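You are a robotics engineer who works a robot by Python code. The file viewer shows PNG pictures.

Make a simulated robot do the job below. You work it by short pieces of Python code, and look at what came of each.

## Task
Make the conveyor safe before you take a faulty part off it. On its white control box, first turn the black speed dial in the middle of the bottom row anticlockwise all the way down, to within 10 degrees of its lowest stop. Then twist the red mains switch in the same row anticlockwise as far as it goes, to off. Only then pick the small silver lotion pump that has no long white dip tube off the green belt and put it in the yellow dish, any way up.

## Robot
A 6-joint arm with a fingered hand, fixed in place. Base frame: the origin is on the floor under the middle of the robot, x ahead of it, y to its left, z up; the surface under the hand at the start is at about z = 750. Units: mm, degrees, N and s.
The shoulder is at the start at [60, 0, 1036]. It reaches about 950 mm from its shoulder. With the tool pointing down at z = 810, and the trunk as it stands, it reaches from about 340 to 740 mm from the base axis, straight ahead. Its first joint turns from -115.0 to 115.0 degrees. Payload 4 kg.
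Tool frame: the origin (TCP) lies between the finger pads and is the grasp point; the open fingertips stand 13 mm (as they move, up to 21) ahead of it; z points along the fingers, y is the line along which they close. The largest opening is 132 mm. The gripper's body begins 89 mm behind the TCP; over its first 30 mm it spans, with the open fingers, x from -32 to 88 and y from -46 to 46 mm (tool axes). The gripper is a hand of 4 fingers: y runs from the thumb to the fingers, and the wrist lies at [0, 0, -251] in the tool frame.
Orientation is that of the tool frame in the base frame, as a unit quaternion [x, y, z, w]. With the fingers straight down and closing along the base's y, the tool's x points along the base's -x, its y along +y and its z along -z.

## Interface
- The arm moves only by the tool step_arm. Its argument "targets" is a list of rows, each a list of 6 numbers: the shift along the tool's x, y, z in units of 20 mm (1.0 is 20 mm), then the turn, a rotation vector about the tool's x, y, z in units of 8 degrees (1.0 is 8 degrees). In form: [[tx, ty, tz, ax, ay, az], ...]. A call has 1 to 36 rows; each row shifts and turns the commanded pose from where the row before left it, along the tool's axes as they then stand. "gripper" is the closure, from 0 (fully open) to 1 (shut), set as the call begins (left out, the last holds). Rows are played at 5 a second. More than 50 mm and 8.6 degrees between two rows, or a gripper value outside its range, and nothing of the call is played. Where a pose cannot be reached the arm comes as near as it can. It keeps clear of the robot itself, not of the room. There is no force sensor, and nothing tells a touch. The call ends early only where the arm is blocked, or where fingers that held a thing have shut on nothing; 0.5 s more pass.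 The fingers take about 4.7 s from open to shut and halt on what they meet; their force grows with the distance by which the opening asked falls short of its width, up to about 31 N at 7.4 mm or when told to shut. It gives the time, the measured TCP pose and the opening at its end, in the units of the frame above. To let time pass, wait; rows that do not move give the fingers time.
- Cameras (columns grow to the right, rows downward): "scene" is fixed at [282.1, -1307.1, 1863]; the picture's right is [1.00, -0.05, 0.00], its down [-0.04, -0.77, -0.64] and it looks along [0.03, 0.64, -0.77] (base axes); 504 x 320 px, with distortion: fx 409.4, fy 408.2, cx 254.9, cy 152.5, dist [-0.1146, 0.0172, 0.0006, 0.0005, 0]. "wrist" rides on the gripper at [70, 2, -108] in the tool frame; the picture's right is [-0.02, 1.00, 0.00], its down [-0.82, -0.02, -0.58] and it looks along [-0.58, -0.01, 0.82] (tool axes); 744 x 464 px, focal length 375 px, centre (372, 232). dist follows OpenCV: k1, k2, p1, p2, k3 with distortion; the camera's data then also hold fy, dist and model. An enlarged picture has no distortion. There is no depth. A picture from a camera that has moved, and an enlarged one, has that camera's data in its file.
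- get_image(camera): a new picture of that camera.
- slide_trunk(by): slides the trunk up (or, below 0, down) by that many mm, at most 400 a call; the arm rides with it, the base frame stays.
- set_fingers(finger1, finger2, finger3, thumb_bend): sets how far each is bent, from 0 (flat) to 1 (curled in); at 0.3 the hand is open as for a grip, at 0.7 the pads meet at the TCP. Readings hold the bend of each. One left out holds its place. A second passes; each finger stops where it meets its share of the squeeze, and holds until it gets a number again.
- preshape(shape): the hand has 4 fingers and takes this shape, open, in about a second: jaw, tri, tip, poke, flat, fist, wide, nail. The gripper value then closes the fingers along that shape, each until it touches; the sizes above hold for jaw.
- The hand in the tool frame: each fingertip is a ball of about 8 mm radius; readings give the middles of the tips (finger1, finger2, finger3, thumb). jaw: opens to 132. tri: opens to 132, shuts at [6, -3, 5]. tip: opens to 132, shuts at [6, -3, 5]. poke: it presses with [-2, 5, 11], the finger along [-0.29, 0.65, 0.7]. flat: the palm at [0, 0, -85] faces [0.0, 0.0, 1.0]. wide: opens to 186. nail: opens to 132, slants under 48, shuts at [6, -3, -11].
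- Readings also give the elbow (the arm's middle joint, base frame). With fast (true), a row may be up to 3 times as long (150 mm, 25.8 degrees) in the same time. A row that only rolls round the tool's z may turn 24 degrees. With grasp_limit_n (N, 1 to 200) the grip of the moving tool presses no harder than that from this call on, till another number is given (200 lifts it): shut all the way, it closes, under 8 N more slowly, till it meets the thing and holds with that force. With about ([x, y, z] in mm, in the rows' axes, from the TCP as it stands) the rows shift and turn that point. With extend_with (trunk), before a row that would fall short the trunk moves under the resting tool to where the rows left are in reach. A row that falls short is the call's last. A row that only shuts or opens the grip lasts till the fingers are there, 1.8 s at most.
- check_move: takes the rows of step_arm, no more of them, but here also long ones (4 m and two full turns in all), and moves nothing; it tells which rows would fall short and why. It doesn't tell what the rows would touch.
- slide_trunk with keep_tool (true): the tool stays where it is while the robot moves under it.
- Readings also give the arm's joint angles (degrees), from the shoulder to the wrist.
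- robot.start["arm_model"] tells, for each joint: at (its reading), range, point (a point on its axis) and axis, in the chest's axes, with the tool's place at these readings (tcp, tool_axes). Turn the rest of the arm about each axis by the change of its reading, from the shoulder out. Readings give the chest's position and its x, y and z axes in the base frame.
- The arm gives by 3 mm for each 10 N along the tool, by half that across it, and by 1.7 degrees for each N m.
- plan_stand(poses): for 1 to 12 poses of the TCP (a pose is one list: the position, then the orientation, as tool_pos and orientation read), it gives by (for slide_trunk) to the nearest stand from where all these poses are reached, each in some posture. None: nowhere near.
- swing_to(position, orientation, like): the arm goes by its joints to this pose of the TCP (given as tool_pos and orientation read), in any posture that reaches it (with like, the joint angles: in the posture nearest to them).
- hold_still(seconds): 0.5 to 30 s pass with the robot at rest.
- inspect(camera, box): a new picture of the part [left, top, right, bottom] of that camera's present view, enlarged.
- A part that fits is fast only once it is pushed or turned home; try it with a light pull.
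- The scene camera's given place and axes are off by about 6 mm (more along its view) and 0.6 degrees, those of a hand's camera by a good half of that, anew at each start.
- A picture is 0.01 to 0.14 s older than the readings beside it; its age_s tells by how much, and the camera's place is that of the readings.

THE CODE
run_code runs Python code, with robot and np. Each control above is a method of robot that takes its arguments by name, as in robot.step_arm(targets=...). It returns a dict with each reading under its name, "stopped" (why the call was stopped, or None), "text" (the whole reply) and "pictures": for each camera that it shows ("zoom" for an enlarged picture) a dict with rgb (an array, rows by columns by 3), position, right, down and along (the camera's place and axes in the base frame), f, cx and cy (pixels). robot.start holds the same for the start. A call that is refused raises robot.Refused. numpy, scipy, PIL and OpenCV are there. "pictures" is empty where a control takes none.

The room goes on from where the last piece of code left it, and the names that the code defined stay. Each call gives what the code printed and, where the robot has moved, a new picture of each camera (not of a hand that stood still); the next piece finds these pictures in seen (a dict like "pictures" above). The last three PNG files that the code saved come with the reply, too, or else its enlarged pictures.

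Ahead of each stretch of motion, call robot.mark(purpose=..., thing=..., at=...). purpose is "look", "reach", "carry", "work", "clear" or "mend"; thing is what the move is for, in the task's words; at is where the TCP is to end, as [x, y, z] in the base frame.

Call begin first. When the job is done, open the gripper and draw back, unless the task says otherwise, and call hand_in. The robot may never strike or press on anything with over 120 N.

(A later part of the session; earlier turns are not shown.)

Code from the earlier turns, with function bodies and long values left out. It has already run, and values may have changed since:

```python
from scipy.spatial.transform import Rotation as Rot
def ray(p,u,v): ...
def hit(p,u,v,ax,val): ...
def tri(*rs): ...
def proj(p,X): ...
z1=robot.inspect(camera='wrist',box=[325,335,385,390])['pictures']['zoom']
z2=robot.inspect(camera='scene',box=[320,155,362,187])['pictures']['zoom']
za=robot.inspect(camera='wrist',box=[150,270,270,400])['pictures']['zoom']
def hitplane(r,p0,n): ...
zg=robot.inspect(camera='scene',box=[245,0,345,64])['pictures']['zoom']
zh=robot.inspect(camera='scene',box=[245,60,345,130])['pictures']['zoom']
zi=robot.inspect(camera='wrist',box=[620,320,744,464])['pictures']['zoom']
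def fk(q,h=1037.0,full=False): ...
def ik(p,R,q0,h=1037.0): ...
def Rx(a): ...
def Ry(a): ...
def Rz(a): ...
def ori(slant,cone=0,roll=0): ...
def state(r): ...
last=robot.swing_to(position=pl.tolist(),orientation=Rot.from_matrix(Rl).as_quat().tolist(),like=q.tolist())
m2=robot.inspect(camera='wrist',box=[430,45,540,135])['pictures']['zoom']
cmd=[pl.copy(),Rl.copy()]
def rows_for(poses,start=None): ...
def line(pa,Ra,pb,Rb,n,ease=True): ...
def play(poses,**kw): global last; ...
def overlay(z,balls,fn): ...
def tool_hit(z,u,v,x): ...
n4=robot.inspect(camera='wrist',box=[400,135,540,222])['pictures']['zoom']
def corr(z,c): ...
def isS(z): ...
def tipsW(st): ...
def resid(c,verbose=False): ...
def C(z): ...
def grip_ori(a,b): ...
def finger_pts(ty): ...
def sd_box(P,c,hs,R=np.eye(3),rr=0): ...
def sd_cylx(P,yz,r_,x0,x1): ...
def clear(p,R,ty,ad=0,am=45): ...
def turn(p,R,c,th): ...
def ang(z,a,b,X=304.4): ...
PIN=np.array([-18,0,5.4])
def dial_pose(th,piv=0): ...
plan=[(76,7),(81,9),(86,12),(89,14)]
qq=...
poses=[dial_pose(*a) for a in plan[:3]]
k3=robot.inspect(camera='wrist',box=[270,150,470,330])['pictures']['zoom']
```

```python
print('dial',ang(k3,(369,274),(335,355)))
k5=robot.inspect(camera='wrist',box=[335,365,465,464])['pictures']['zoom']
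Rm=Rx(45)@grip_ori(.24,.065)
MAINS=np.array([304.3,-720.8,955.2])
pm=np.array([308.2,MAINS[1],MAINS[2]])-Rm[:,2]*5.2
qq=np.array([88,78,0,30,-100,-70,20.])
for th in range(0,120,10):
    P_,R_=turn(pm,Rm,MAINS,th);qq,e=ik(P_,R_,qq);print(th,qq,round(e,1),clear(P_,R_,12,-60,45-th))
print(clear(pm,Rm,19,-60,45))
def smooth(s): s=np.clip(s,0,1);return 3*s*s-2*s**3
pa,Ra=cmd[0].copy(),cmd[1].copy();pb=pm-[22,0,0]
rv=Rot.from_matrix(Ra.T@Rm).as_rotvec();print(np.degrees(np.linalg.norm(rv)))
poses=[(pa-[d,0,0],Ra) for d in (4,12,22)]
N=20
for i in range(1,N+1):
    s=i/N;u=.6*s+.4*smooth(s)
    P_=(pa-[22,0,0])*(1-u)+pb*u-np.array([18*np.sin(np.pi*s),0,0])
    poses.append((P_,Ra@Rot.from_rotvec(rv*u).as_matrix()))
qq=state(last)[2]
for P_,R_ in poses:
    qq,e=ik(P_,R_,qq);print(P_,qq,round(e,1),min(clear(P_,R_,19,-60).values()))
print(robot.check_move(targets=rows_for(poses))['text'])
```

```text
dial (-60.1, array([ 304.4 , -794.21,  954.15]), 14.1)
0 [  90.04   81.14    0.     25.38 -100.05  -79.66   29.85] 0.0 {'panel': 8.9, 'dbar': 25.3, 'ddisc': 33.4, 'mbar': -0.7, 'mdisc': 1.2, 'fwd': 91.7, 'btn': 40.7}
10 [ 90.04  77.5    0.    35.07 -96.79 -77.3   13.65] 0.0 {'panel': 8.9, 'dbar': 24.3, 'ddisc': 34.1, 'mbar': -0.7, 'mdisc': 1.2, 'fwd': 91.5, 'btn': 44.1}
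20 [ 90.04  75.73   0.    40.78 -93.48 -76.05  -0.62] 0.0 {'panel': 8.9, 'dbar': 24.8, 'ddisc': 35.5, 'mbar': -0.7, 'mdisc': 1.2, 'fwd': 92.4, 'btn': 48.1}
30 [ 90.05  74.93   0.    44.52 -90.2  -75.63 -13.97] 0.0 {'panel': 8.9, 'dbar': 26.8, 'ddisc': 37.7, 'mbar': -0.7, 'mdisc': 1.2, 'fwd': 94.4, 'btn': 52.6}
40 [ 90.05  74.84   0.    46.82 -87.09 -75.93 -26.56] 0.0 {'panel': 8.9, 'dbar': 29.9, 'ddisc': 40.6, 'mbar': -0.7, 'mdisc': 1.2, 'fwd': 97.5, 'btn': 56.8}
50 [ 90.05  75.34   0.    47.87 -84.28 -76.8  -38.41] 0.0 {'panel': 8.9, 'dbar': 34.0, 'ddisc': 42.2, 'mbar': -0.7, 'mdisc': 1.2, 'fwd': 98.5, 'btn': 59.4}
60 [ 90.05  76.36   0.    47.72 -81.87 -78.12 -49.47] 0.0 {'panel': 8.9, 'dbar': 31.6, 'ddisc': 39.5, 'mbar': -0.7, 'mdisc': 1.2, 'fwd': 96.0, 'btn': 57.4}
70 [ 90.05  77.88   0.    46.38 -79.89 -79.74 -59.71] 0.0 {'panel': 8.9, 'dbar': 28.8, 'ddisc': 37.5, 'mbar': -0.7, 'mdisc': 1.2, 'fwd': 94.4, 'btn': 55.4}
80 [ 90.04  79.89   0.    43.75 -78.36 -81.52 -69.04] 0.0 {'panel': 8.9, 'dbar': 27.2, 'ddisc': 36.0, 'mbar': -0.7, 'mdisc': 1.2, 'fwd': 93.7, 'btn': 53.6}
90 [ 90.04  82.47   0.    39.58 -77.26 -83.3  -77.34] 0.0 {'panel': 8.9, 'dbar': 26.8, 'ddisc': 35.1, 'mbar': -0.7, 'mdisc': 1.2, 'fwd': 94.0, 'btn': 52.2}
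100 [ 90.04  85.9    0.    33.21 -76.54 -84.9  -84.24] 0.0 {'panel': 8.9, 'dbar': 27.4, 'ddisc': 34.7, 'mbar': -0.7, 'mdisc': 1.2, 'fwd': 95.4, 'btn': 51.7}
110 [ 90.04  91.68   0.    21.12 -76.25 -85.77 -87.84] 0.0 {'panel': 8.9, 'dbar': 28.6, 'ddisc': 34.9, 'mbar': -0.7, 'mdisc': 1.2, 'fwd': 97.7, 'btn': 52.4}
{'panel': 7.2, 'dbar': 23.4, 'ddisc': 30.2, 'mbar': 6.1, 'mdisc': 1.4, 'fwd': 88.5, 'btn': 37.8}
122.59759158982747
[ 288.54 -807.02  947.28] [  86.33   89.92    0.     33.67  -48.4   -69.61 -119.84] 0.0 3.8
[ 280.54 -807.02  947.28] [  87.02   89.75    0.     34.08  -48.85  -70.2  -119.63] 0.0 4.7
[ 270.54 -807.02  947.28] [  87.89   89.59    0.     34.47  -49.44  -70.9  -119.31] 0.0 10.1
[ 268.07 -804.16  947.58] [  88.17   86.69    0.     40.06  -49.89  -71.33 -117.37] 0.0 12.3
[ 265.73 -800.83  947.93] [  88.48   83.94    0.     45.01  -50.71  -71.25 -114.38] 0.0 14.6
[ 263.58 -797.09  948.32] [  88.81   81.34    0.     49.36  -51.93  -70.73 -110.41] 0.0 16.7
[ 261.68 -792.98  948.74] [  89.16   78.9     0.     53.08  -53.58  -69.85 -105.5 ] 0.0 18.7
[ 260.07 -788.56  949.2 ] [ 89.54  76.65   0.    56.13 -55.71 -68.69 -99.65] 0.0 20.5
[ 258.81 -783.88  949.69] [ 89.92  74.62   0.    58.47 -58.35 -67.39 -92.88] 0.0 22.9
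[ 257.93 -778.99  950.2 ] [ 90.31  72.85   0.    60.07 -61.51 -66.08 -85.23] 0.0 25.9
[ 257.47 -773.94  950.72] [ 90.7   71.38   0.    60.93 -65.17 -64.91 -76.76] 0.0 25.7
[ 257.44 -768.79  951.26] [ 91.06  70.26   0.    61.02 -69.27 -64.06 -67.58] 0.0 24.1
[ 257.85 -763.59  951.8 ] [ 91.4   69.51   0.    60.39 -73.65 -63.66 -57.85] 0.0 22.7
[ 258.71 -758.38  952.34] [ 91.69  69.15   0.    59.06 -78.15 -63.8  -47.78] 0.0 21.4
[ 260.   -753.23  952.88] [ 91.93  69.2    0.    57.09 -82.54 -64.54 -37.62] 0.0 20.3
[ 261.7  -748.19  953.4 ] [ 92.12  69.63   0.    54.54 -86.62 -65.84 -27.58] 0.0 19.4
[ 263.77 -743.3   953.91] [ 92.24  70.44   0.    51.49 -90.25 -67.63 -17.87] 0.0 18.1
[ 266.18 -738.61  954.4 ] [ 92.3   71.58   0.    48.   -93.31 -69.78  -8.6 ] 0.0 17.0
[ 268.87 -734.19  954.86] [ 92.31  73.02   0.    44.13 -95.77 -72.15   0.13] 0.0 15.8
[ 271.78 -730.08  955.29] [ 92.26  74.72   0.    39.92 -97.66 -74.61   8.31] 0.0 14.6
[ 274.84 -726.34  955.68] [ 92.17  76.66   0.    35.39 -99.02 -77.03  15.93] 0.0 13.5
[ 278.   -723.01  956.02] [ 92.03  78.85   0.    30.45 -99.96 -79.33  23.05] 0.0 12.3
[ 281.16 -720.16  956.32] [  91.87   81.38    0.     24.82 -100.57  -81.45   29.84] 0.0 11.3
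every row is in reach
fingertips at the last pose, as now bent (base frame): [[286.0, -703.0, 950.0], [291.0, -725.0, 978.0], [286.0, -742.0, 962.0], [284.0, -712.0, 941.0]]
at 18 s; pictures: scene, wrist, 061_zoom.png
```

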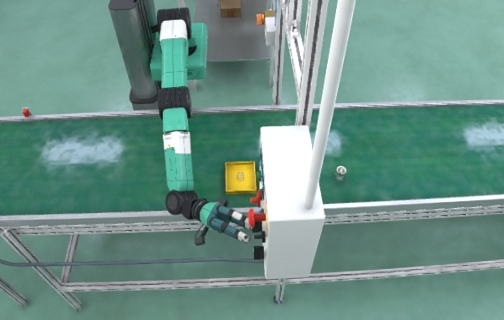

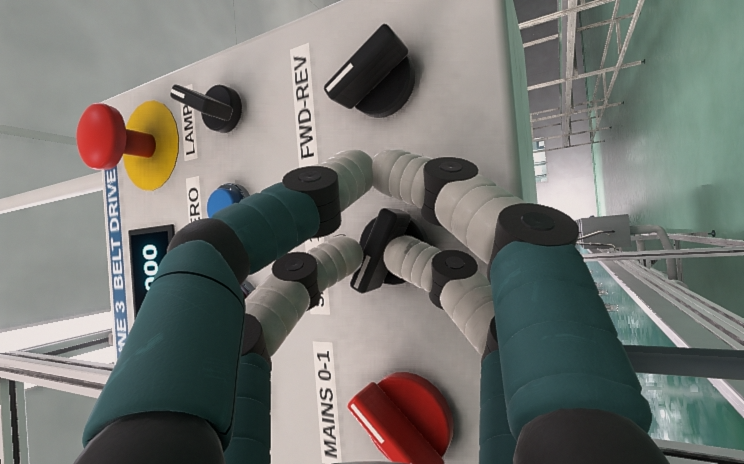

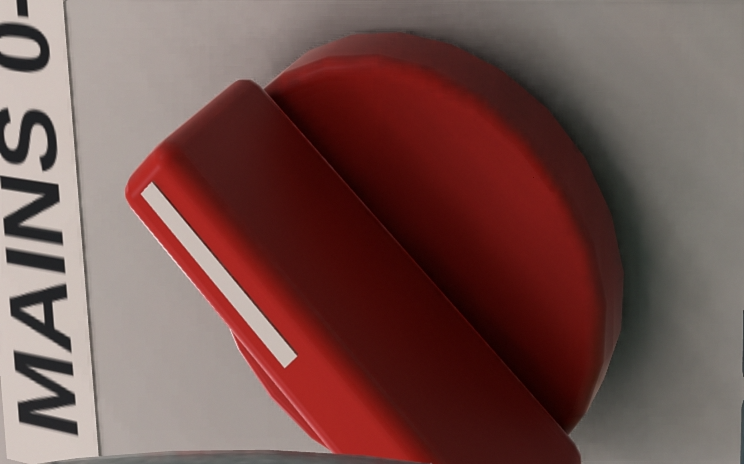

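```python
print('mains',ang(k5,(291,362),(147,188)),tri(ray(C(k5),291,362),ray(C(m2),335,244),ray(C(n4),599,16)))
rel=[(pa-[0.3,0,0],Ra),(pa-[1.5,0,0],Ra),(pa-[5,0,0],Ra),(pa-[13,0,0],Ra),(pa-[22,0,0],Ra)]
robot.mark(purpose='clear',thing='black speed dial',at=rel[-1][0].tolist())
play(rel,gripper=0.84);
robot.mark(purpose='reach',thing='red mains switch',at=pm.tolist())
play(poses[3:]);ST4=last
k6=robot.inspect(camera='wrist',box=[270,130,470,310])['pictures']['zoom']
k7=robot.inspect(camera='scene',box=[205,175,285,240])['pictures']['zoom']
```

```text
mains (44.9, array([ 304.4, -722.1,  954.4]), 17.9) (array([ 306.06, -721.97,  956.49]), [1.5, 1.2, 0.8])
t: 20.5
tool_pos: [270.5, -806.2, 949.4]
orientation: [0.162, -0.557, 0.665, -0.47]
gripper_width: 22.2
shape: tip
bend: [0.64, 0.63, 0.63, 0.63]
fingertips: [[17.0, 17.8, 5.0], [-18.2, 19.7, 5.5], [-17.8, -18.9, 4.7], [18.4, -18.0, 5.1]]
joint angles: [87.8, 89.2, 0.0, 34.9, -49.3, -70.9, -119.3]
elbow: [75.8, -391.3, 1003.3]
joints allow a turn about the tool's z of: [290.0, -50.0]
trunk travel left (down, up): [-743.0, 247.0]
chest position: [-0.2, 0.2, 1037.0]
chest axes: [[1.0, 0.0, 0.0001], [0.0, 1.0, 0.0], [-0.0001, 0.0, 1.0]]
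err [-0.04  0.82  2.12] [ 0.03 -0.1  -0.03]
t: 25.1
tool_pos: [282.0, -719.8, 958.6]
orientation: [0.342, 0.702, 0.199, 0.593]
gripper_width: 22.2
shape: tip
bend: [0.64, 0.63, 0.63, 0.63]
fingertips: [[17.0, 17.8, 5.0], [-18.2, 19.7, 5.5], [-17.8, -18.9, 4.7], [18.4, -18.0, 5.1]]
joint angles: [91.7, 80.6, 0.0, 26.0, -100.6, -81.1, 29.4]
elbow: [48.5, -391.1, 1062.1]
joints allow a turn about the tool's z of: [140.0, -210.0]
trunk travel left (down, up): [-743.0, 247.0]
chest position: [-0.1, 0.1, 1036.9]
chest axes: [[1.0, 0.0, 0.0], [0.0, 1.0, 0.0001], [0.0, -0.0001, 1.0]]
err [0.84 0.36 2.28] [-0.11  0.17 -0.11]
at 25 s; pictures: scene, wrist, 066_zoom.png, 067_zoom.png
```

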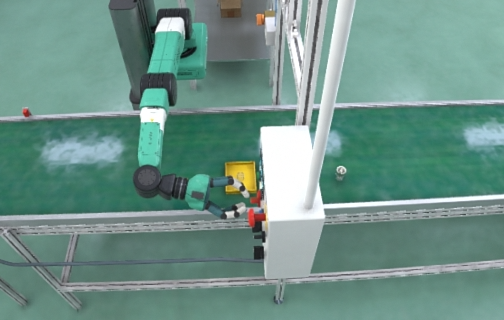

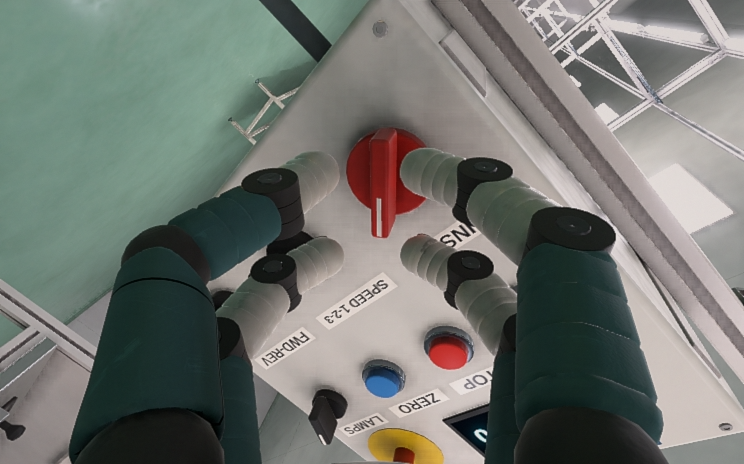

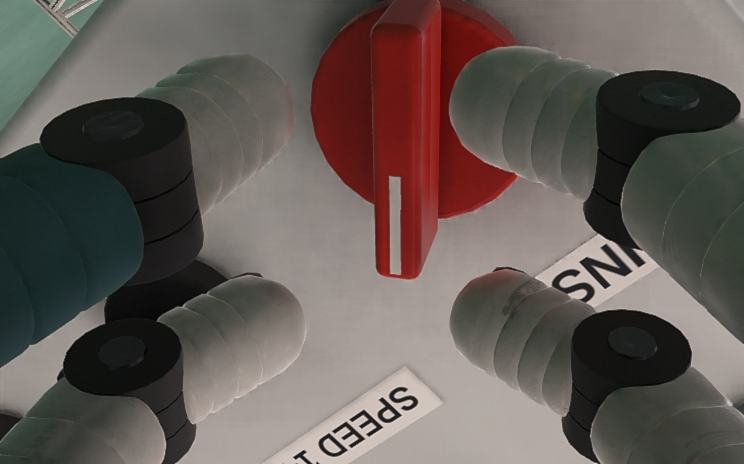

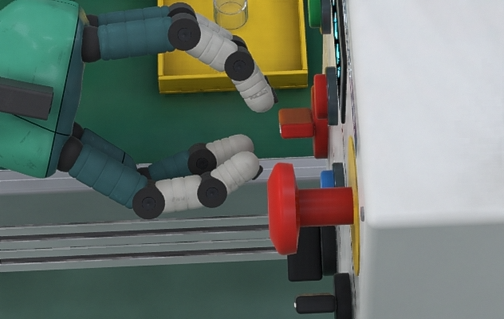

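```python
print(ang(k6,(395,177),(395,274)))
A=hit(C(k6),397,27,0,305);B=hit(C(k6),396,279,0,305);print(A,B,(A+B)/2,np.linalg.norm(A-B))
T4=tipsW(ST4);print(np.mean(T4,0))
p,Rc,_,_=state(ST4);print(Rc.T@(k6['position']-p))
print([proj(C(k6),X) for X in T4]);print(fk(ST4['joint angles'])[0])
overlay(C(k6),[(X,8) for X in T4]+[(MAINS,.5)],'o1.png');overlay(C(k7),[(X,8) for X in T4]+[(MAINS,.5)],'o2.png')
```

```text
(45.5, array([ 304.4 , -722.18,  956.9 ]), 17.9)
[ 305.   -705.16  940.39] [ 305.   -735.87  970.39] [ 305.   -720.51  955.39] 42.932965892365694
[ 286.96 -720.44  957.7 ]
[  69.35   -0.09 -105.88]
[array([511.9 , 115.04]), array([510.23, 324.21]), array([254.83, 329.43]), array([236.19, 109.92])]
[ 283.05 -719.85  958.93]
at 25 s; pictures: o1.png, o2.png
```

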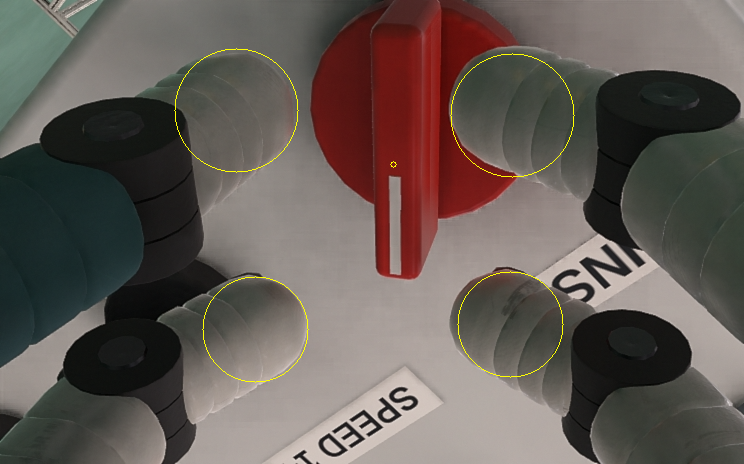

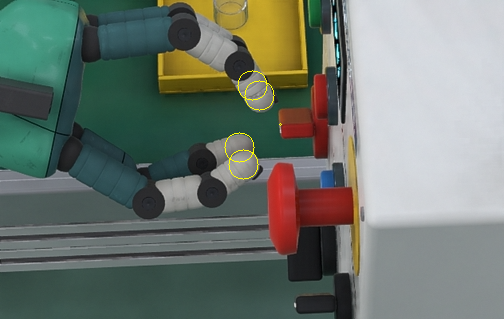

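```python
MAINS=np.array([304.3,-720.6,955.4])
pm=np.array([308.0,MAINS[1],MAINS[2]])-Rm[:,2]*5.2
cmd[0]=cmd[0]+[0.7,0.4,1.7]
robot.mark(purpose='reach',thing='red mains switch',at=pm.tolist())
play(line(*cmd,pm,Rm,4));
T5=tipsW(last);print(np.mean(T5,0))
k6=robot.inspect(camera='wrist',box=[270,130,470,310])['pictures']['zoom']
```

```text
t: 26.3
tool_pos: [303.0, -719.9, 957.0]
orientation: [0.342, 0.702, 0.199, 0.593]
gripper_width: 22.2
shape: tip
bend: [0.64, 0.63, 0.63, 0.63]
fingertips: [[17.0, 17.8, 5.0], [-18.2, 19.7, 5.5], [-17.8, -18.9, 4.7], [18.4, -18.0, 5.1]]
joint angles: [90.0, 80.4, 0.0, 26.6, -100.1, -79.4, 29.2]
elbow: [57.1, -391.8, 1066.0]
joints allow a turn about the tool's z of: [140.0, -210.0]
trunk travel left (down, up): [-743.0, 247.0]
chest position: [-0.1, 0.2, 1037.0]
chest axes: [[1.0, 0.0, -0.0001], [0.0, 1.0, 0.0], [0.0001, 0.0, 1.0]]
err [0.04 0.06 0.48] [-0.11  0.17 -0.11]
[ 307.96 -720.54  956.1 ]
at 26 s; pictures: scene, wrist, 070_zoom.png
```

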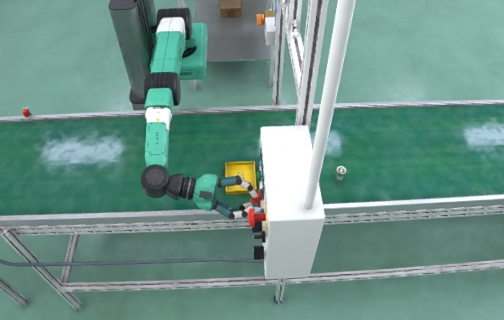

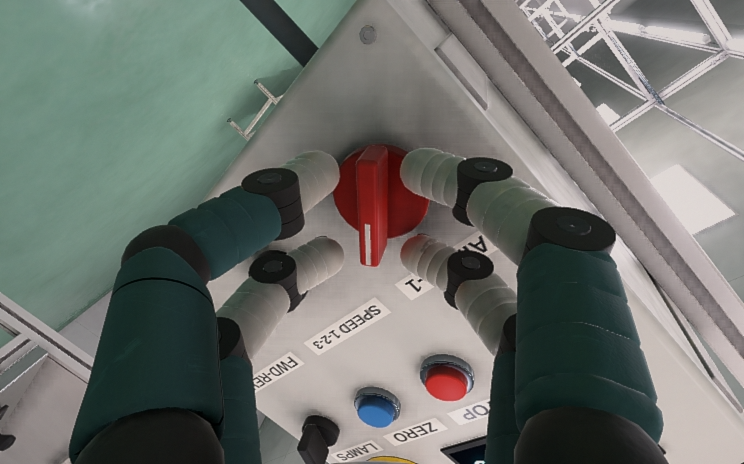

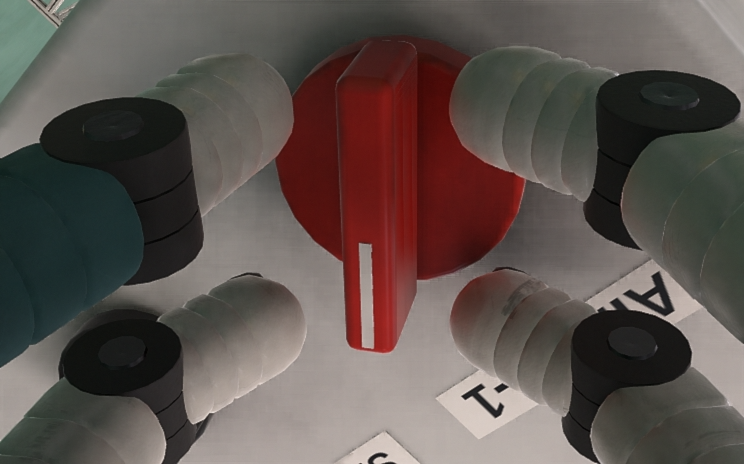

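```python
play([(pm,Rm)],gripper=1.0,grasp_limit_n=25);
ft=np.array(last['fingertips']);w1=ft[0,1]-ft[3,1];w2=ft[1,1]-ft[2,1];print(w1,w2)
if min(w1,w2)>18:
    poses=[turn(pm,Rm,MAINS,th) for th in (3,8,14,21,28,35,42,49,56,63,70,76,81,85)]
    robot.mark(purpose='work',thing='red mains switch',at=poses[-1][0].tolist())
    play(poses)
k6=robot.inspect(camera='wrist',box=[270,130,470,310])['pictures']['zoom']
```

```text
t: 27.8
tool_pos: [304.3, -720.4, 957.0]
orientation: [0.341, 0.702, 0.2, 0.593]
gripper_width: 4.9
shape: tip
bend: [0.7, 0.7, 0.7, 0.68]
fingertips: [[18.1, 7.1, 4.4], [-18.1, 9.0, 3.8], [-17.6, -9.4, 5.2], [17.1, -8.5, 5.1]]
joint angles: [90.0, 80.6, 0.0, 26.2, -100.0, -79.6, 29.3]
elbow: [61.6, -389.3, 1060.1]
joints allow a turn about the tool's z of: [140.0, -210.0]
trunk travel left (down, up): [-743.0, 247.0]
chest position: [0.1, 0.1, 1037.0]
chest axes: [[1.0, 0.0, -0.0002], [0.0, 1.0, 0.0001], [0.0002, -0.0001, 1.0]]
err [ 1.34 -0.44  0.48] [-0.1   0.11  0.03]
15.6 18.4
at 28 s; pictures: scene, wrist, 073_zoom.png
```

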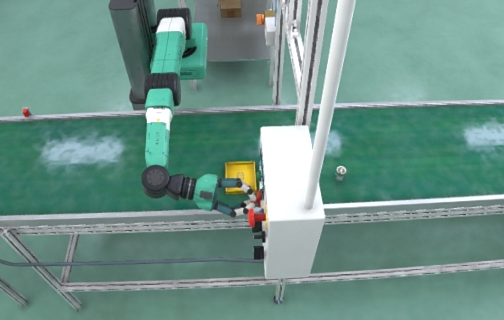

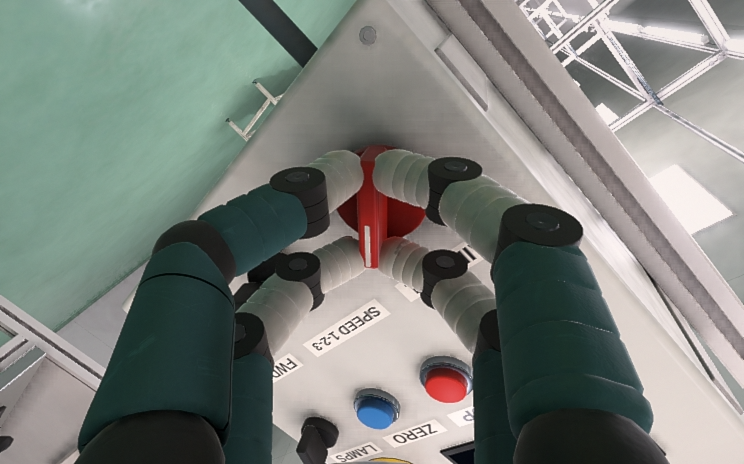

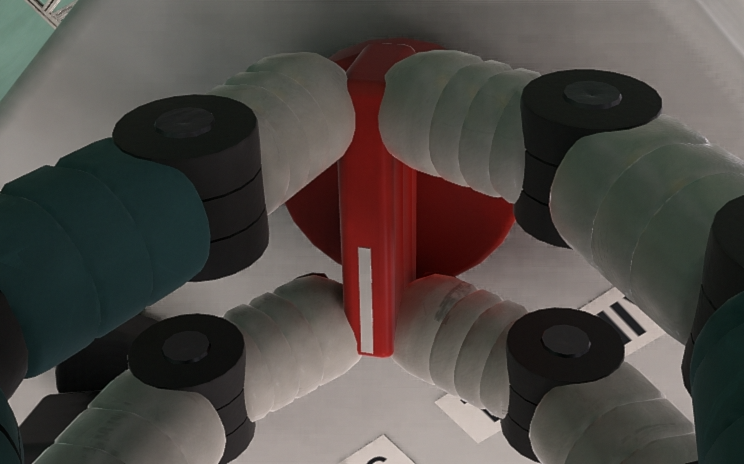

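```python
poses=[turn(pm,Rm,MAINS,th) for th in (3,8,14,21,28,34,38)]
robot.mark(purpose='work',thing='red mains switch',at=turn(pm,Rm,MAINS,95)[0].tolist())
play(poses)
k6=robot.inspect(camera='wrist',box=[270,130,470,310])['pictures']['zoom']
```

```text
t: 29.6
tool_pos: [304.0, -718.1, 955.7]
orientation: [0.129, 0.729, -0.037, 0.671]
gripper_width: 5.1
shape: tip
bend: [0.7, 0.7, 0.7, 0.68]
fingertips: [[18.1, 7.1, 4.4], [-18.1, 9.0, 3.8], [-17.6, -9.4, 5.2], [17.4, -10.0, 4.2]]
joint angles: [90.0, 74.7, 0.0, 46.2, -88.0, -76.0, -23.6]
elbow: [58.5, -386.7, 1104.8]
joints allow a turn about the tool's z of: [190.0, -140.0]
trunk travel left (down, up): [-743.0, 247.0]
chest position: [0.1, 0.5, 1037.0]
chest axes: [[1.0, 0.0, -0.0002], [0.0, 1.0, -0.0004], [0.0002, 0.0004, 1.0]]
err [ 1.04  1.3  -0.19] [0.09 0.14 0.18]
at 30 s; pictures: scene, wrist, 076_zoom.png
```

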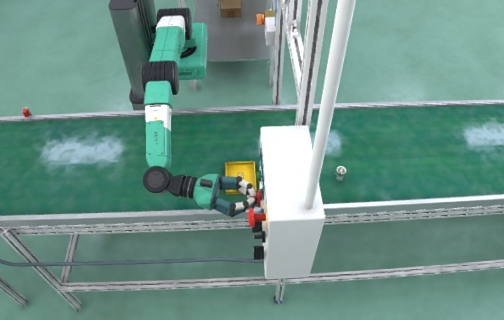

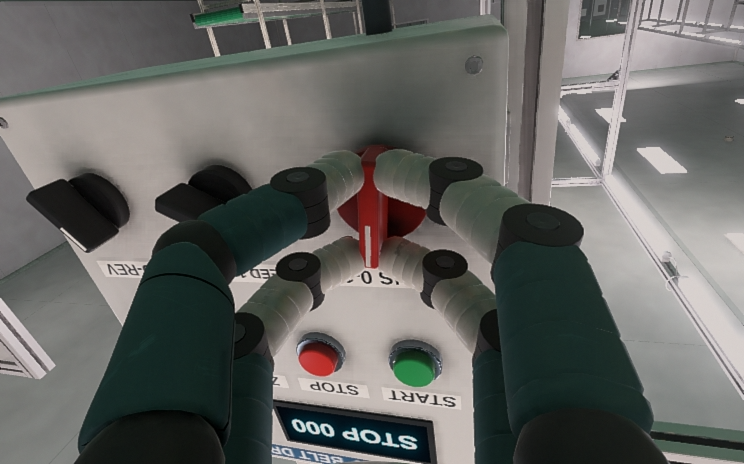

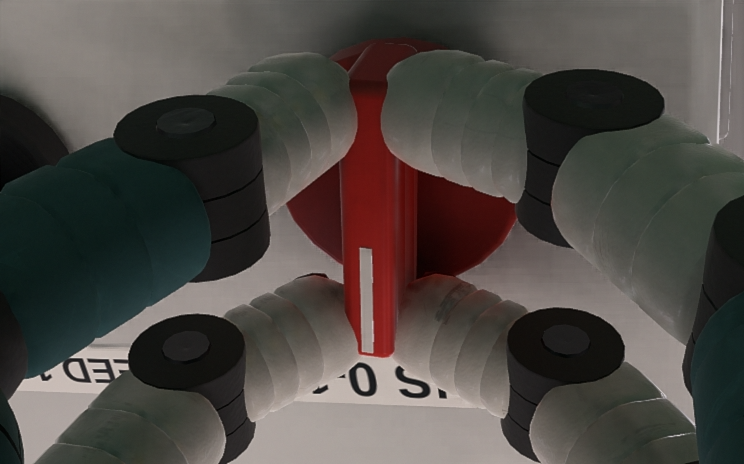

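```python
WG=seen['wrist']
def linepx(z):
    a=z['rgb'][315:345,340:395].astype(float);m=(a[...,1]>110)&(a[...,0]-a[...,1]<40)
    return np.nonzero(m)[1].mean()+340
l0=linepx(k6)
play([turn(pm,Rm,MAINS,th) for th in (42,48,54)])
k6=robot.inspect(camera='wrist',box=[270,130,470,310])['pictures']['zoom'];print(l0,linepx(k6))
if abs(linepx(k6)-l0)<4:
    play([turn(pm,Rm,MAINS,th) for th in (59,66,73,80,86,91,94)])
    k6=robot.inspect(camera='wrist',box=[270,130,470,310])['pictures']['zoom'];print(linepx(k6))
```

```text
t: 30.5
tool_pos: [304.0, -717.7, 955.3]
orientation: [0.031, 0.717, -0.137, 0.683]
gripper_width: 5.1
shape: tip
bend: [0.7, 0.7, 0.7, 0.68]
fingertips: [[18.1, 7.1, 4.4], [-18.1, 9.0, 3.8], [-17.6, -9.4, 5.2], [17.4, -10.0, 4.2]]
joint angles: [90.0, 75.7, 0.0, 47.4, -83.8, -77.5, -42.5]
elbow: [59.3, -386.0, 1099.2]
joints allow a turn about the tool's z of: [210.0, -130.0]
trunk travel left (down, up): [-743.0, 247.0]
chest position: [0.0, 0.5, 1037.0]
chest axes: [[1.0, 0.0, -0.0001], [0.0, 1.0, -0.0003], [0.0001, 0.0003, 1.0]]
err [ 1.04  1.61 -0.24] [-0.08  0.21  0.5 ]
363.0485651214128 363.8019093078759
t: 32.1
tool_pos: [303.3, -718.4, 956.4]
orientation: [-0.202, 0.629, -0.37, 0.653]
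gripper_width: 5.1
shape: tip
bend: [0.7, 0.7, 0.69, 0.69]
fingertips: [[19.2, 8.8, 3.5], [-17.8, 8.1, 3.9], [-17.3, -10.7, 4.8], [18.9, -8.0, 4.0]]
joint angles: [90.0, 83.0, 0.0, 38.2, -77.5, -83.9, -79.9]
elbow: [61.1, -389.6, 1046.2]
joints allow a turn about the tool's z of: [250.0, -90.0]
trunk travel left (down, up): [-743.0, 247.0]
chest position: [0.3, 0.6, 1037.0]
chest axes: [[1.0, 0.0, -0.0004], [0.0, 1.0, -0.0004], [0.0004, 0.0004, 1.0]]
err [0.34 1.13 1.72] [0.49 0.58 0.35]
365.9159663865546
at 32 s; pictures: scene, wrist, 079_zoom.png, 081_zoom.png
```

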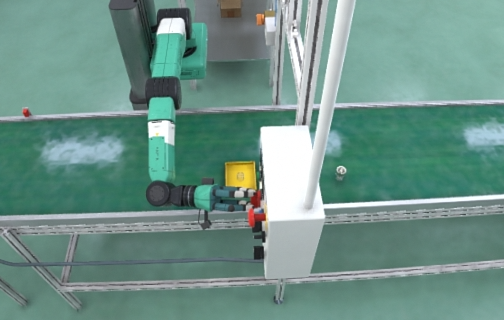

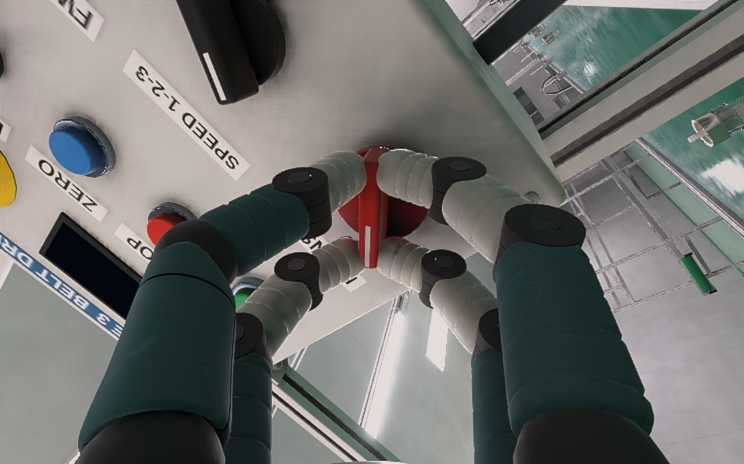

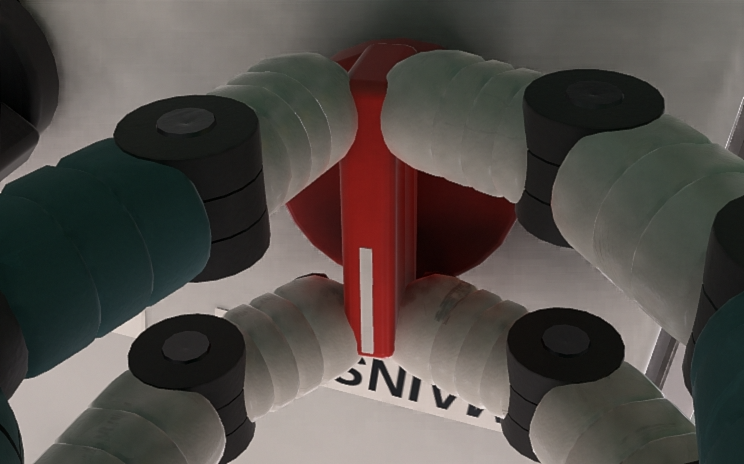

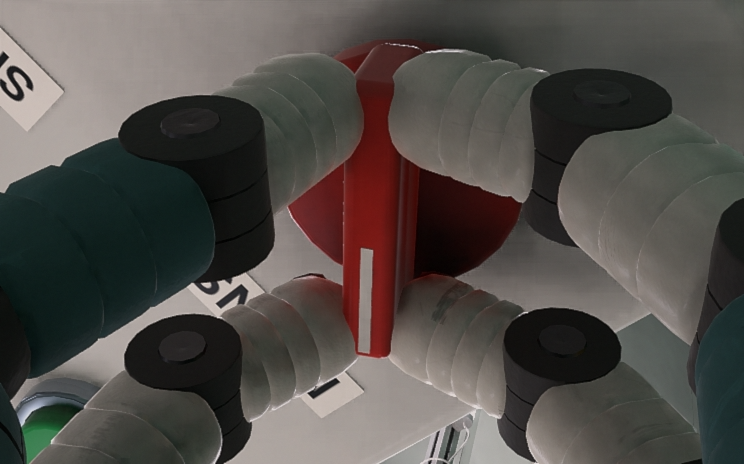

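```python
WH=seen['wrist']
print('mains',ang(k6,(367,249),(363.5,353)))
print('dial',ang(WH,(206,53),(223,101)))
g1=robot.inspect(camera='wrist',box=[670,85,744,165])['pictures']['zoom']
g2=robot.inspect(camera='wrist',box=[260,290,480,464])['pictures']['zoom']
print(proj(C(WH),[610.7,-516.8,808.7]))
```

```text
mains (-45.2, array([ 304.4 , -718.34,  955.61]), 18.0)
dial (-57.6, array([ 304.4 , -793.27,  955.77]), 14.3)
[689.45 143.08]
at 32 s; pictures: 083_zoom.png, 084_zoom.png
```

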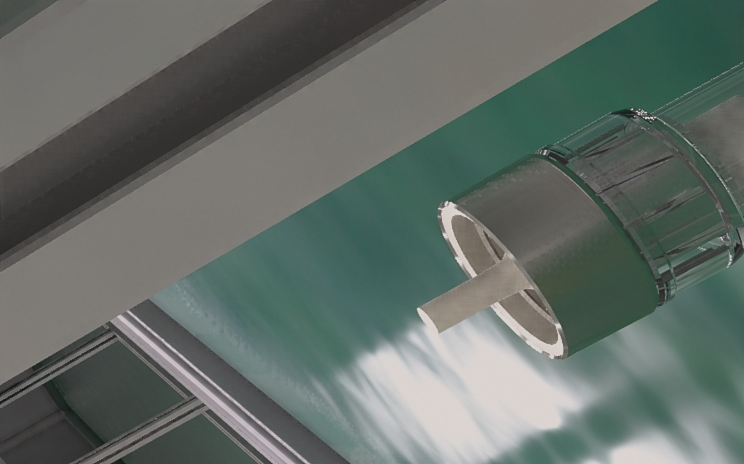

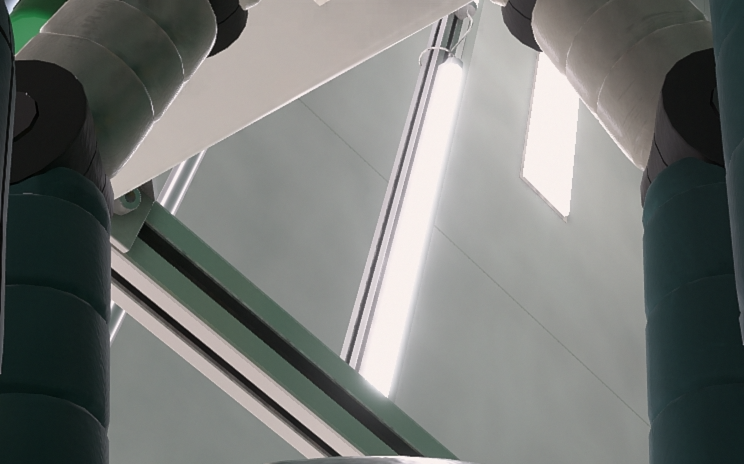

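```python
g3=robot.inspect(camera='wrist',box=[165,0,300,115])['pictures']['zoom']
g4=robot.inspect(camera='scene',box=[150,0,345,125])['pictures']['zoom']
print('stem',tri(ray(C(z1),369.5,362),ray(C(z2),262,128),ray(C(g1),428,321)))
print('rim',tri(ray(C(z1),371.5,315),ray(C(z2),257,148),ray(C(g1),503,281)))
print('base',tri(ray(C(z1),379,127),ray(C(z2),235,229)))
def plane(z,a,b):
    o,d1=ray(C(z),*a);_,d2=ray(C(z),*b);n=np.cross(d1,d2);return o,n/np.linalg.norm(n)
def vline(p1,p2,zz):
    A=np.array([p1[1][:2],p2[1][:2]]);b=[p1[1]@p1[0]-p1[1][2]*zz,p2[1]@p2[0]-p2[1][2]*zz]
    return np.linalg.solve(A,b)
# far post: corner toward the belt and -x
fp_s=plane(zh,(250,298),(283,0));fp_s2=plane(zh,(317,298),(362,0))
fp_w=plane(za,(588,60),(452,460));fp_w2=plane(za,(516,0),(360,385))
print('far post',vline(fp_s,fp_w2,900),vline(fp_s2,fp_w,900))
np_s=plane(zh,(149,205),(156,0));np_s2=plane(zh,(186,205),(200,0));np_w=plane(zi,(562,188),(744,425))
print('near post',vline(np_s,np_w,900),vline(np_s2,np_w,900))
for X in (385,425):
    print('beam',X,[hit(C(g2),*uv,0,X) for uv in [(156,202),(458,458),(111,298),(312,458)]])
    print('beam s',X,[hit(C(zg),*uv,0,X) for uv in [(226,155),(272,153),(262,318)]])
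```

```text
stem (array([ 611.59, -517.3 ,  807.87]), [0.3, 1.3, 1.5])
rim (array([ 611.63, -517.3 ,  796.96]), [0.3, 1.2, 1.4])
base (array([ 610.72, -516.72,  751.14]), [0.9, 0.9])
far post [ 410.06 -667.86] [ 450.15 -647.2 ]
near post [ 414.02 -135.24] [ 453.33 -100.61]
beam 385 [array([ 385.  , -634.99, 1156.87]), array([ 385.  , -486.3 , 1154.17]), array([ 385. , -608.7, 1214.7]), array([ 385.  , -505.24, 1211.96])]
beam s 385 [array([ 385.  , -650.95, 1425.62]), array([ 385.  , -751.2 , 1492.91]), array([ 385.  , -763.27, 1434.39])]
beam 425 [array([ 425.  , -611.22, 1212.73]), array([ 425.  , -431.57, 1209.47]), array([ 425.  , -579.46, 1282.59]), array([ 425.  , -454.46, 1279.28])]
beam s 425 [array([ 425.  , -389.12, 1250.44]), array([ 425.  , -529.27, 1344.54]), array([ 425.  , -546.16, 1262.72])]
at 32 s; pictures: 085_zoom.png, 086_zoom.png
```

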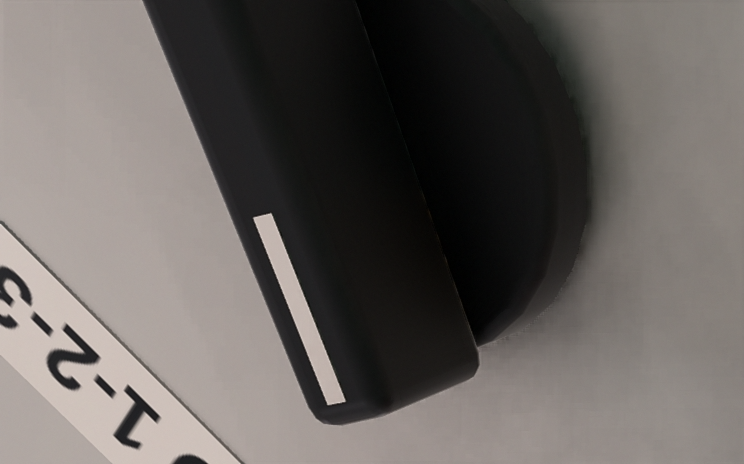

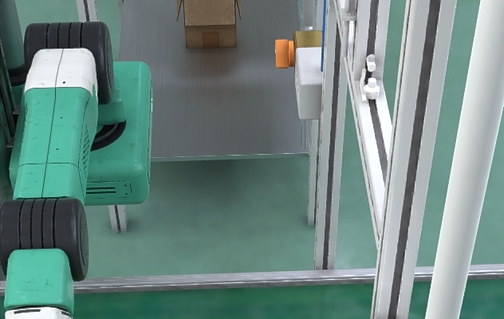

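```python
print('dial',ang(g3,(262,215),(337,403)))
for z,a,b in [(g1,(443,203),(563,358)),(z1,(296,315),(448,315)),(z2,(210,148),(305,148))]:
    print('collar dia',np.linalg.norm(hit(C(z),*a,2,797)-hit(C(z),*b,2,797)))
print('cap dia',np.linalg.norm(hit(C(z1),326,130,2,751)-hit(C(z1),432,130,2,751)))
PUMP=np.array([611.3,-517.2,790.])
for zz in (750,770,775,780,783,785,797): print(zz,proj(C(g1),[611.3,-517.2,zz]))
for uv in [(275,53),(296,35),(300,120),(322,120)]: print('regulator',hit(C(g4),*uv,1,-160))
def down_ori(tilt,yaw): return Rz(yaw)@Ry(-tilt)@np.diag([1,-1,-1.])
Rp=down_ori(45,-5);print(Rp)
pp=PUMP-Rp@PIN;print(pp)
for tilt,yaw in ((45,-5),(45,0),(40,0),(50,0),(35,5)):
    R_=down_ori(tilt,yaw)
    for X in (PUMP,np.array([302,-470,794.])):
        qq,e=ik(X-R_@PIN,R_,[55,70,0,60,-140,-45,-110]);print(tilt,yaw,qq,round(e,1),fk(qq,1037,True)[2][[3,5]].ravel())
```

```text
dial (-60.6, array([ 304.4 , -793.4 ,  956.05]), 14.0)
collar dia 31.17011837923219
collar dia 31.500033136945568
collar dia 31.51435733006578
cap dia 23.227758520524205
750 [858.29 101.86]
770 [702.35 185.37]
775 [664.77 205.49]
780 [627.72 225.33]
783 [605.75 237.09]
785 [591.2  244.88]
797 [505.64 290.7 ]
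regulator [ 349.45 -160.   1143.02]
regulator [ 375.85 -160.   1167.56]
regulator [ 383.72 -160.   1040.03]
regulator [ 413.69 -160.   1038.91]
[[ 0.7  -0.09  0.7 ]
 [-0.06 -1.   -0.06]
 [ 0.71  0.   -0.71]]
[ 620.18 -517.98  806.55]
45 -5 [  52.07   71.52    0.     50.67 -128.37  -39.67 -172.  ] 23.4 [ 294.57 -300.95 1125.23  462.95 -516.85  996.97]
45 -5 [  69.24   47.5     0.     90.82 -143.97  -39.64 -172.  ] 142.0 [ 170.84 -292.31 1272.9   251.53 -504.89 1073.61]
45 0 [  52.98   74.94    0.     42.79 -131.04  -46.85 -172.  ] 24.3 [ 292.52 -308.3  1102.27  462.96 -534.15  995.66]
45 0 [  69.03   48.94    0.     87.33 -146.48  -43.81 -172.  ] 149.4 [ 174.01 -297.35 1264.95  257.98 -516.12 1073.88]
40 0 [  52.11   72.16    0.     48.21 -133.43  -43.7  -172.  ] 6.3 [ 294.96 -301.86 1120.95  465.62 -520.97 1001.4 ]
40 0 [  68.07   48.03    0.     90.05 -148.79  -40.71 -172.  ] 128.2 [ 177.59 -292.01 1269.98  262.9  -503.65 1071.61]
50 0 [  54.29   79.75    0.     33.82 -128.28  -51.69 -172.  ] 40.3 [ 287.83 -316.86 1069.7   457.15 -552.22  983.93]
50 0 [  70.28   50.41    0.     83.75 -144.02  -47.75 -172.  ] 170.0 [ 169.42 -305.18 1256.71  250.91 -532.21 1074.4 ]
35 5 [  51.61   75.11    0.     39.38 -142.08  -51.18 -167.2 ] 0.0 [ 299.98 -302.77 1101.16  479.25 -528.82 1010.7 ]
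35 5 [  66.69   48.35    0.     89.75 -153.75  -41.23 -172.  ] 115.9 [ 185.11 -290.28 1268.21  275.48 -499.74 1069.77]
at 32 s; pictures: none, as the robot has not moved
```

```python
from scipy.interpolate import CubicSpline
PINL=np.array([18,0,5.0])
Rp=down_ori(42,-5)@Rz(180);pp=PUMP-Rp@PINL;print(pp)
BOXES={'box':([330,-925,903],[437,-672,1193]),'knobs':([304,-890,933],[330,-698,1075]),'estop':([290,-895,1100],[330,-845,1150]),'fpost':([410,-672,0],[455,-630,2000]),
'npost':([410,-178,0],[455,-135,2000]),'beam':([410,-670,1240],[460,-135,1295]),'reg':([348,-190,940],[415,-125,1190]),'belt':([-2000,-635,600],[3000,-175,756]),'dish':([228,-563,750],[329,-441,773])}
def body_pts(q,p,R,ty,h=1037):
    F=finger_pts(ty);F=np.r_[F,[[75,0,-112,30],[0,0,-125,55],[0,0,-180,40]]]
    P=np.c_[p+F[:,:3]@R.T,F[:,3]]
    pts=fk(q,h,True)[2]
    A=[np.r_[pts[1]+(pts[3]-pts[1])*s,58] for s in np.linspace(0,1,10)]+[np.r_[pts[3]+(pts[5]-pts[3])*s,62] for s in np.linspace(0,1,10)]
    return P,np.array(A)
def survey(poses,ty):
    qq=state(last)[2]
    for P_,R_ in poses:
        qq,e=ik(P_,R_,qq);o=[]
        for B in body_pts(qq,P_,R_,ty):
            d={k:(sd_box(B[:,:3],(np.array(a)+b)/2,(np.array(b)-a)/2)-B[:,3]).min() for k,(a,b) in BOXES.items()}
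            k=min(d,key=d.get);o+=[k,round(float(d[k]))]
        print(P_.round(),qq.round(),round(e,1),o)
def spline(pts,n,ease=.5):
    pts=np.array(pts,float);t=np.r_[0,np.cumsum(np.linalg.norm(np.diff(pts,axis=0),axis=1))]
    cs=CubicSpline(t,pts,bc_type='natural');s=np.arange(1,n+1)/n;u=(1-ease)*s+ease*smooth(s)
    return cs(u*t[-1]),s
pa,Ra=cmd[0].copy(),cmd[1].copy()
rel=[(pa-[d,0,0],Ra) for d in (0.3,1.5,5,14,26)]
pre=pp+np.array([-48,4,52])
Ps,s=spline([rel[-1][0],[264,-670,950],[300,-560,925],[420,-512,895],pre],22)
rv=Rot.from_matrix(Ra.T@Rp).as_rotvec();print(np.degrees(np.linalg.norm(rv)))
poses=[(P_,Ra@Rot.from_rotvec(rv*smooth(si/.85)).as_matrix()) for P_,si in zip(Ps,s)]
survey(rel[-1:]+poses+[(pp,Rp)],35)
rw=np.array(rows_for(rel+poses));print(np.linalg.norm(rw[:,:3],axis=1).max()*20,np.linalg.norm(rw[:,3:],axis=1).max()*8)
print(robot.check_move(targets=rw.tolist())['text'])
```

```text
[ 621.29 -518.07  805.76]
70.89298460309448
[ 277. -720.  955.] [ 92.  84.   0.  37. -78. -86. -80.] 0.0 ['knobs', 10, 'belt', 105]
[ 273. -708.  954.] [ 93.  80.   0.  45. -78. -87. -84.] 0.0 ['knobs', 16, 'belt', 104]
[ 269. -694.  953.] [ 93.  77.   0.  54. -79. -87. -87.] 0.0 ['knobs', 23, 'belt', 108]
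[ 265. -678.  951.] [ 94.  73.   0.  62. -80. -86. -90.] 0.0 ['knobs', 31, 'belt', 115]
[ 263. -660.  949.] [ 94.  69.   0.  70. -82. -85. -92.] 0.0 ['knobs', 37, 'belt', 124]
[ 264. -639.  945.] [ 94.  64.   0.  79. -83. -82. -94.] 0.0 ['knobs', 40, 'belt', 136]
[ 269. -616.  940.] [ 93.  61.   0.  86. -84. -79. -94.] 0.0 ['knobs', 50, 'belt', 148]
[ 277. -594.  935.] [ 92.  57.   0.  93. -84. -75. -94.] 0.0 ['box', 61, 'belt', 160]
[ 289. -573.  929.] [ 91.  53.   0.  99. -84. -70. -93.] 0.0 ['box', 67, 'belt', 173]
[ 306. -554.  923.] [ 88.  50.   0. 103. -83. -65. -90.] 0.0 ['box', 75, 'belt', 187]
[ 326. -540.  917.] [ 85.  48.   0. 105. -83. -60. -86.] 0.0 ['box', 80, 'belt', 199]
[ 349. -528.  911.] [ 81.  46.   0. 106. -84. -55. -80.] 0.0 ['fpost', 79, 'reg', 199]
[ 374. -520.  905.] [ 77.  46.   0. 105. -85. -50. -72.] 0.0 ['fpost', 70, 'reg', 184]
[ 400. -515.  900.] [ 73.  45.   0. 103. -89. -45. -63.] 0.0 ['fpost', 64, 'reg', 169]
[ 425. -511.  894.] [ 70.  46.   0.  99. -94. -41. -53.] 0.0 ['fpost', 63, 'reg', 154]
[ 449. -510.  888.] [  67.   47.    0.   95. -100.  -39.  -42.] 0.0 ['fpost', 62, 'beam', 137]
[ 472. -509.  883.] [  64.   49.    0.   91. -106.  -38.  -32.] 0.0 ['fpost', 60, 'beam', 118]
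[ 494. -509.  878.] [  62.   51.    0.   86. -111.  -37.  -23.] 0.0 ['fpost', 61, 'fpost', 102]
[ 514. -510.  873.] [  60.   53.    0.   82. -115.  -37.  -17.] 0.0 ['fpost', 61, 'fpost', 88]
[ 532. -511.  868.] [  58.   54.    0.   79. -116.  -37.  -13.] 0.0 ['fpost', 64, 'fpost', 79]
[ 548. -512.  864.] [  57.   56.    0.   76. -118.  -37.  -11.] 0.0 ['fpost', 71, 'fpost', 74]
[ 562. -513.  861.] [  56.   57.    0.   73. -119.  -37.   -8.] 0.0 ['fpost', 71, 'fpost', 70]
[ 573. -514.  858.] [  55.   59.    0.   71. -120.  -37.   -6.] 0.0 ['fpost', 73, 'fpost', 69]
[ 621. -518.  806.] [  52.   69.    0.   58. -123.  -36.    0.] 0.0 ['belt', 26, 'reg', 52]
26.84195076910275 5.679718863837265
every row is in reach
fingertips at the last pose, as now bent (base frame): [[562.0, -505.0, 843.0], [589.0, -508.0, 867.0], [588.0, -526.0, 866.0], [560.0, -522.0, 842.0]]
at 32 s; pictures: scene, wrist
```

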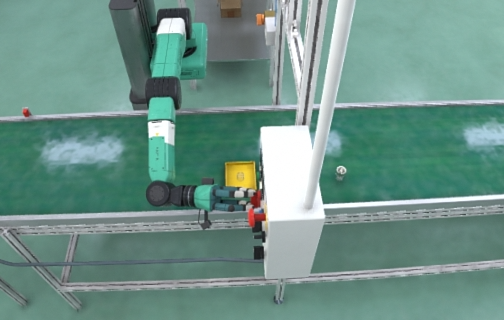

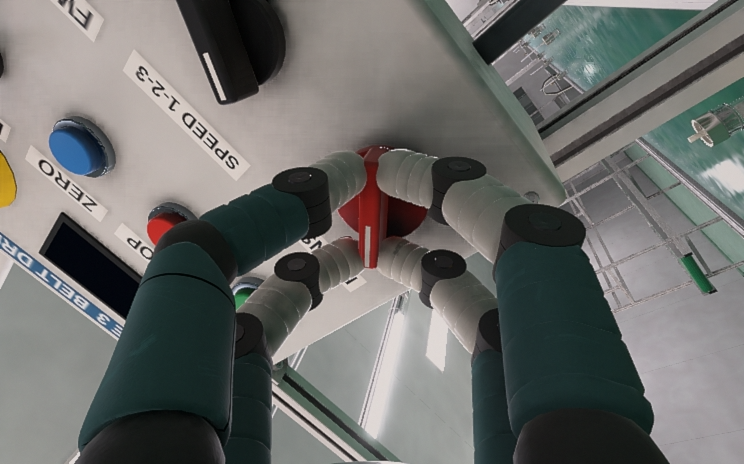

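```python
robot.mark(purpose='clear',thing='red mains switch',at=rel[-1][0].tolist())
play(rel,gripper=0.84);
e1=robot.inspect(camera='wrist',box=[150,0,480,260])['pictures']['zoom']
robot.mark(purpose='reach',thing='small silver lotion pump',at=pp.tolist())
play(poses[:9],gripper=0.56);
```

```text
t: 34.2
tool_pos: [276.4, -719.6, 955.9]
orientation: [-0.202, 0.625, -0.374, 0.655]
gripper_width: 20.8
shape: tip
bend: [0.64, 0.64, 0.64, 0.64]
fingertips: [[18.6, 17.9, 5.2], [-17.9, 18.4, 5.1], [-18.6, -17.5, 4.0], [19.2, -17.9, 6.3]]
joint angles: [92.3, 83.8, 0.0, 36.9, -78.2, -85.9, -79.3]
elbow: [45.9, -389.8, 1041.9]
joints allow a turn about the tool's z of: [250.0, -90.0]
trunk travel left (down, up): [-743.0, 247.0]
chest position: [0.0, 0.2, 1037.0]
chest axes: [[1.0, 0.0, 0.0], [0.0, 1.0, 0.0], [0.0, 0.0, 1.0]]
err [-0.56 -0.07  1.22] [0.08 0.05 0.23]
t: 36.5
tool_pos: [304.7, -554.5, 924.1]
orientation: [-0.091, 0.809, -0.217, 0.538]
gripper_width: 58.3
shape: tip
bend: [0.52, 0.53, 0.53, 0.52]
fingertips: [[17.7, 36.8, 5.5], [-18.6, 37.2, 5.3], [-18.5, -36.9, 4.9], [18.9, -37.1, 5.0]]
joint angles: [88.1, 50.2, 0.0, 103.2, -83.2, -65.2, -90.3]
elbow: [70.5, -321.9, 1257.1]
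joints allow a turn about the tool's z of: [260.0, -80.0]
trunk travel left (down, up): [-743.0, 247.0]
chest position: [-0.3, -0.0, 1036.9]
chest axes: [[1.0, 0.0, 0.0002], [0.0, 1.0, 0.0002], [-0.0002, -0.0002, 1.0]]
err [-1.13 -0.16  1.09] [-0.13  0.17 -0.13]
at 37 s; pictures: scene, wrist, 090_zoom.png
```

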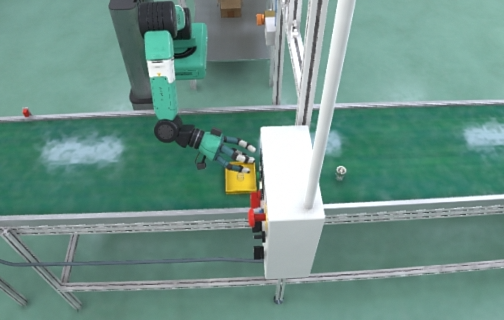

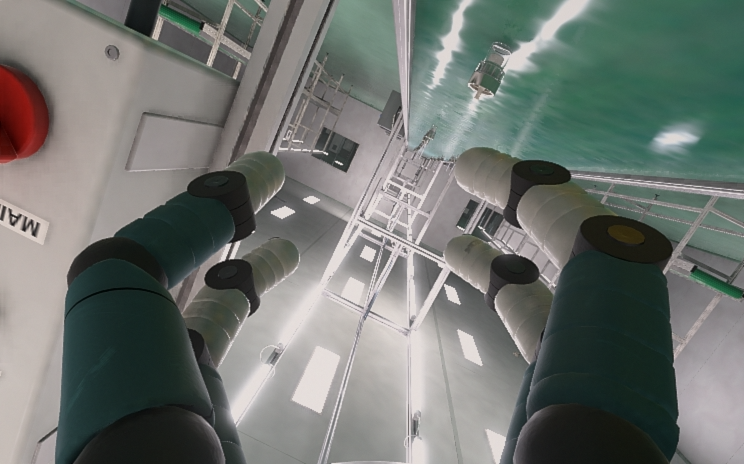

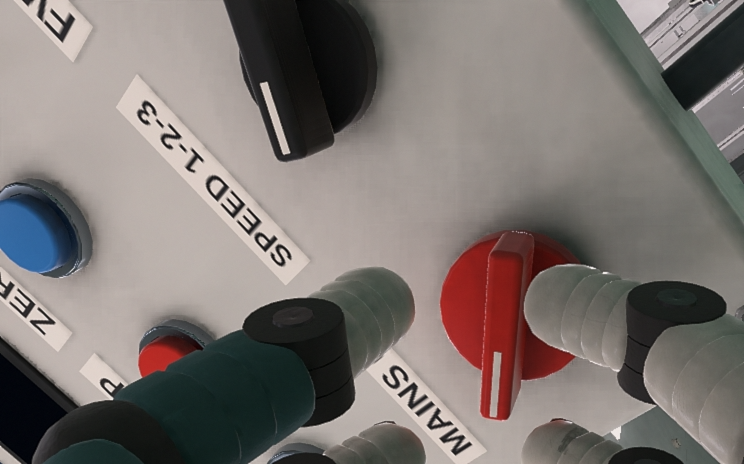

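```python
print('mains',ang(e1,(498,352),(494,417)),'dial',ang(e1,(264,83),(286,153)))
e2=robot.inspect(camera='wrist',box=[400,115,480,175])['pictures']['zoom']
e3=robot.inspect(camera='wrist',box=[440,30,540,110])['pictures']['zoom']
```

```text
mains (-45.6, array([ 304.4 , -718.27,  955.42]), 18.2) dial (-59.3, array([ 304.4 , -794.15,  955.22]), 14.0)
at 37 s; pictures: 093_zoom.png, 094_zoom.png
```

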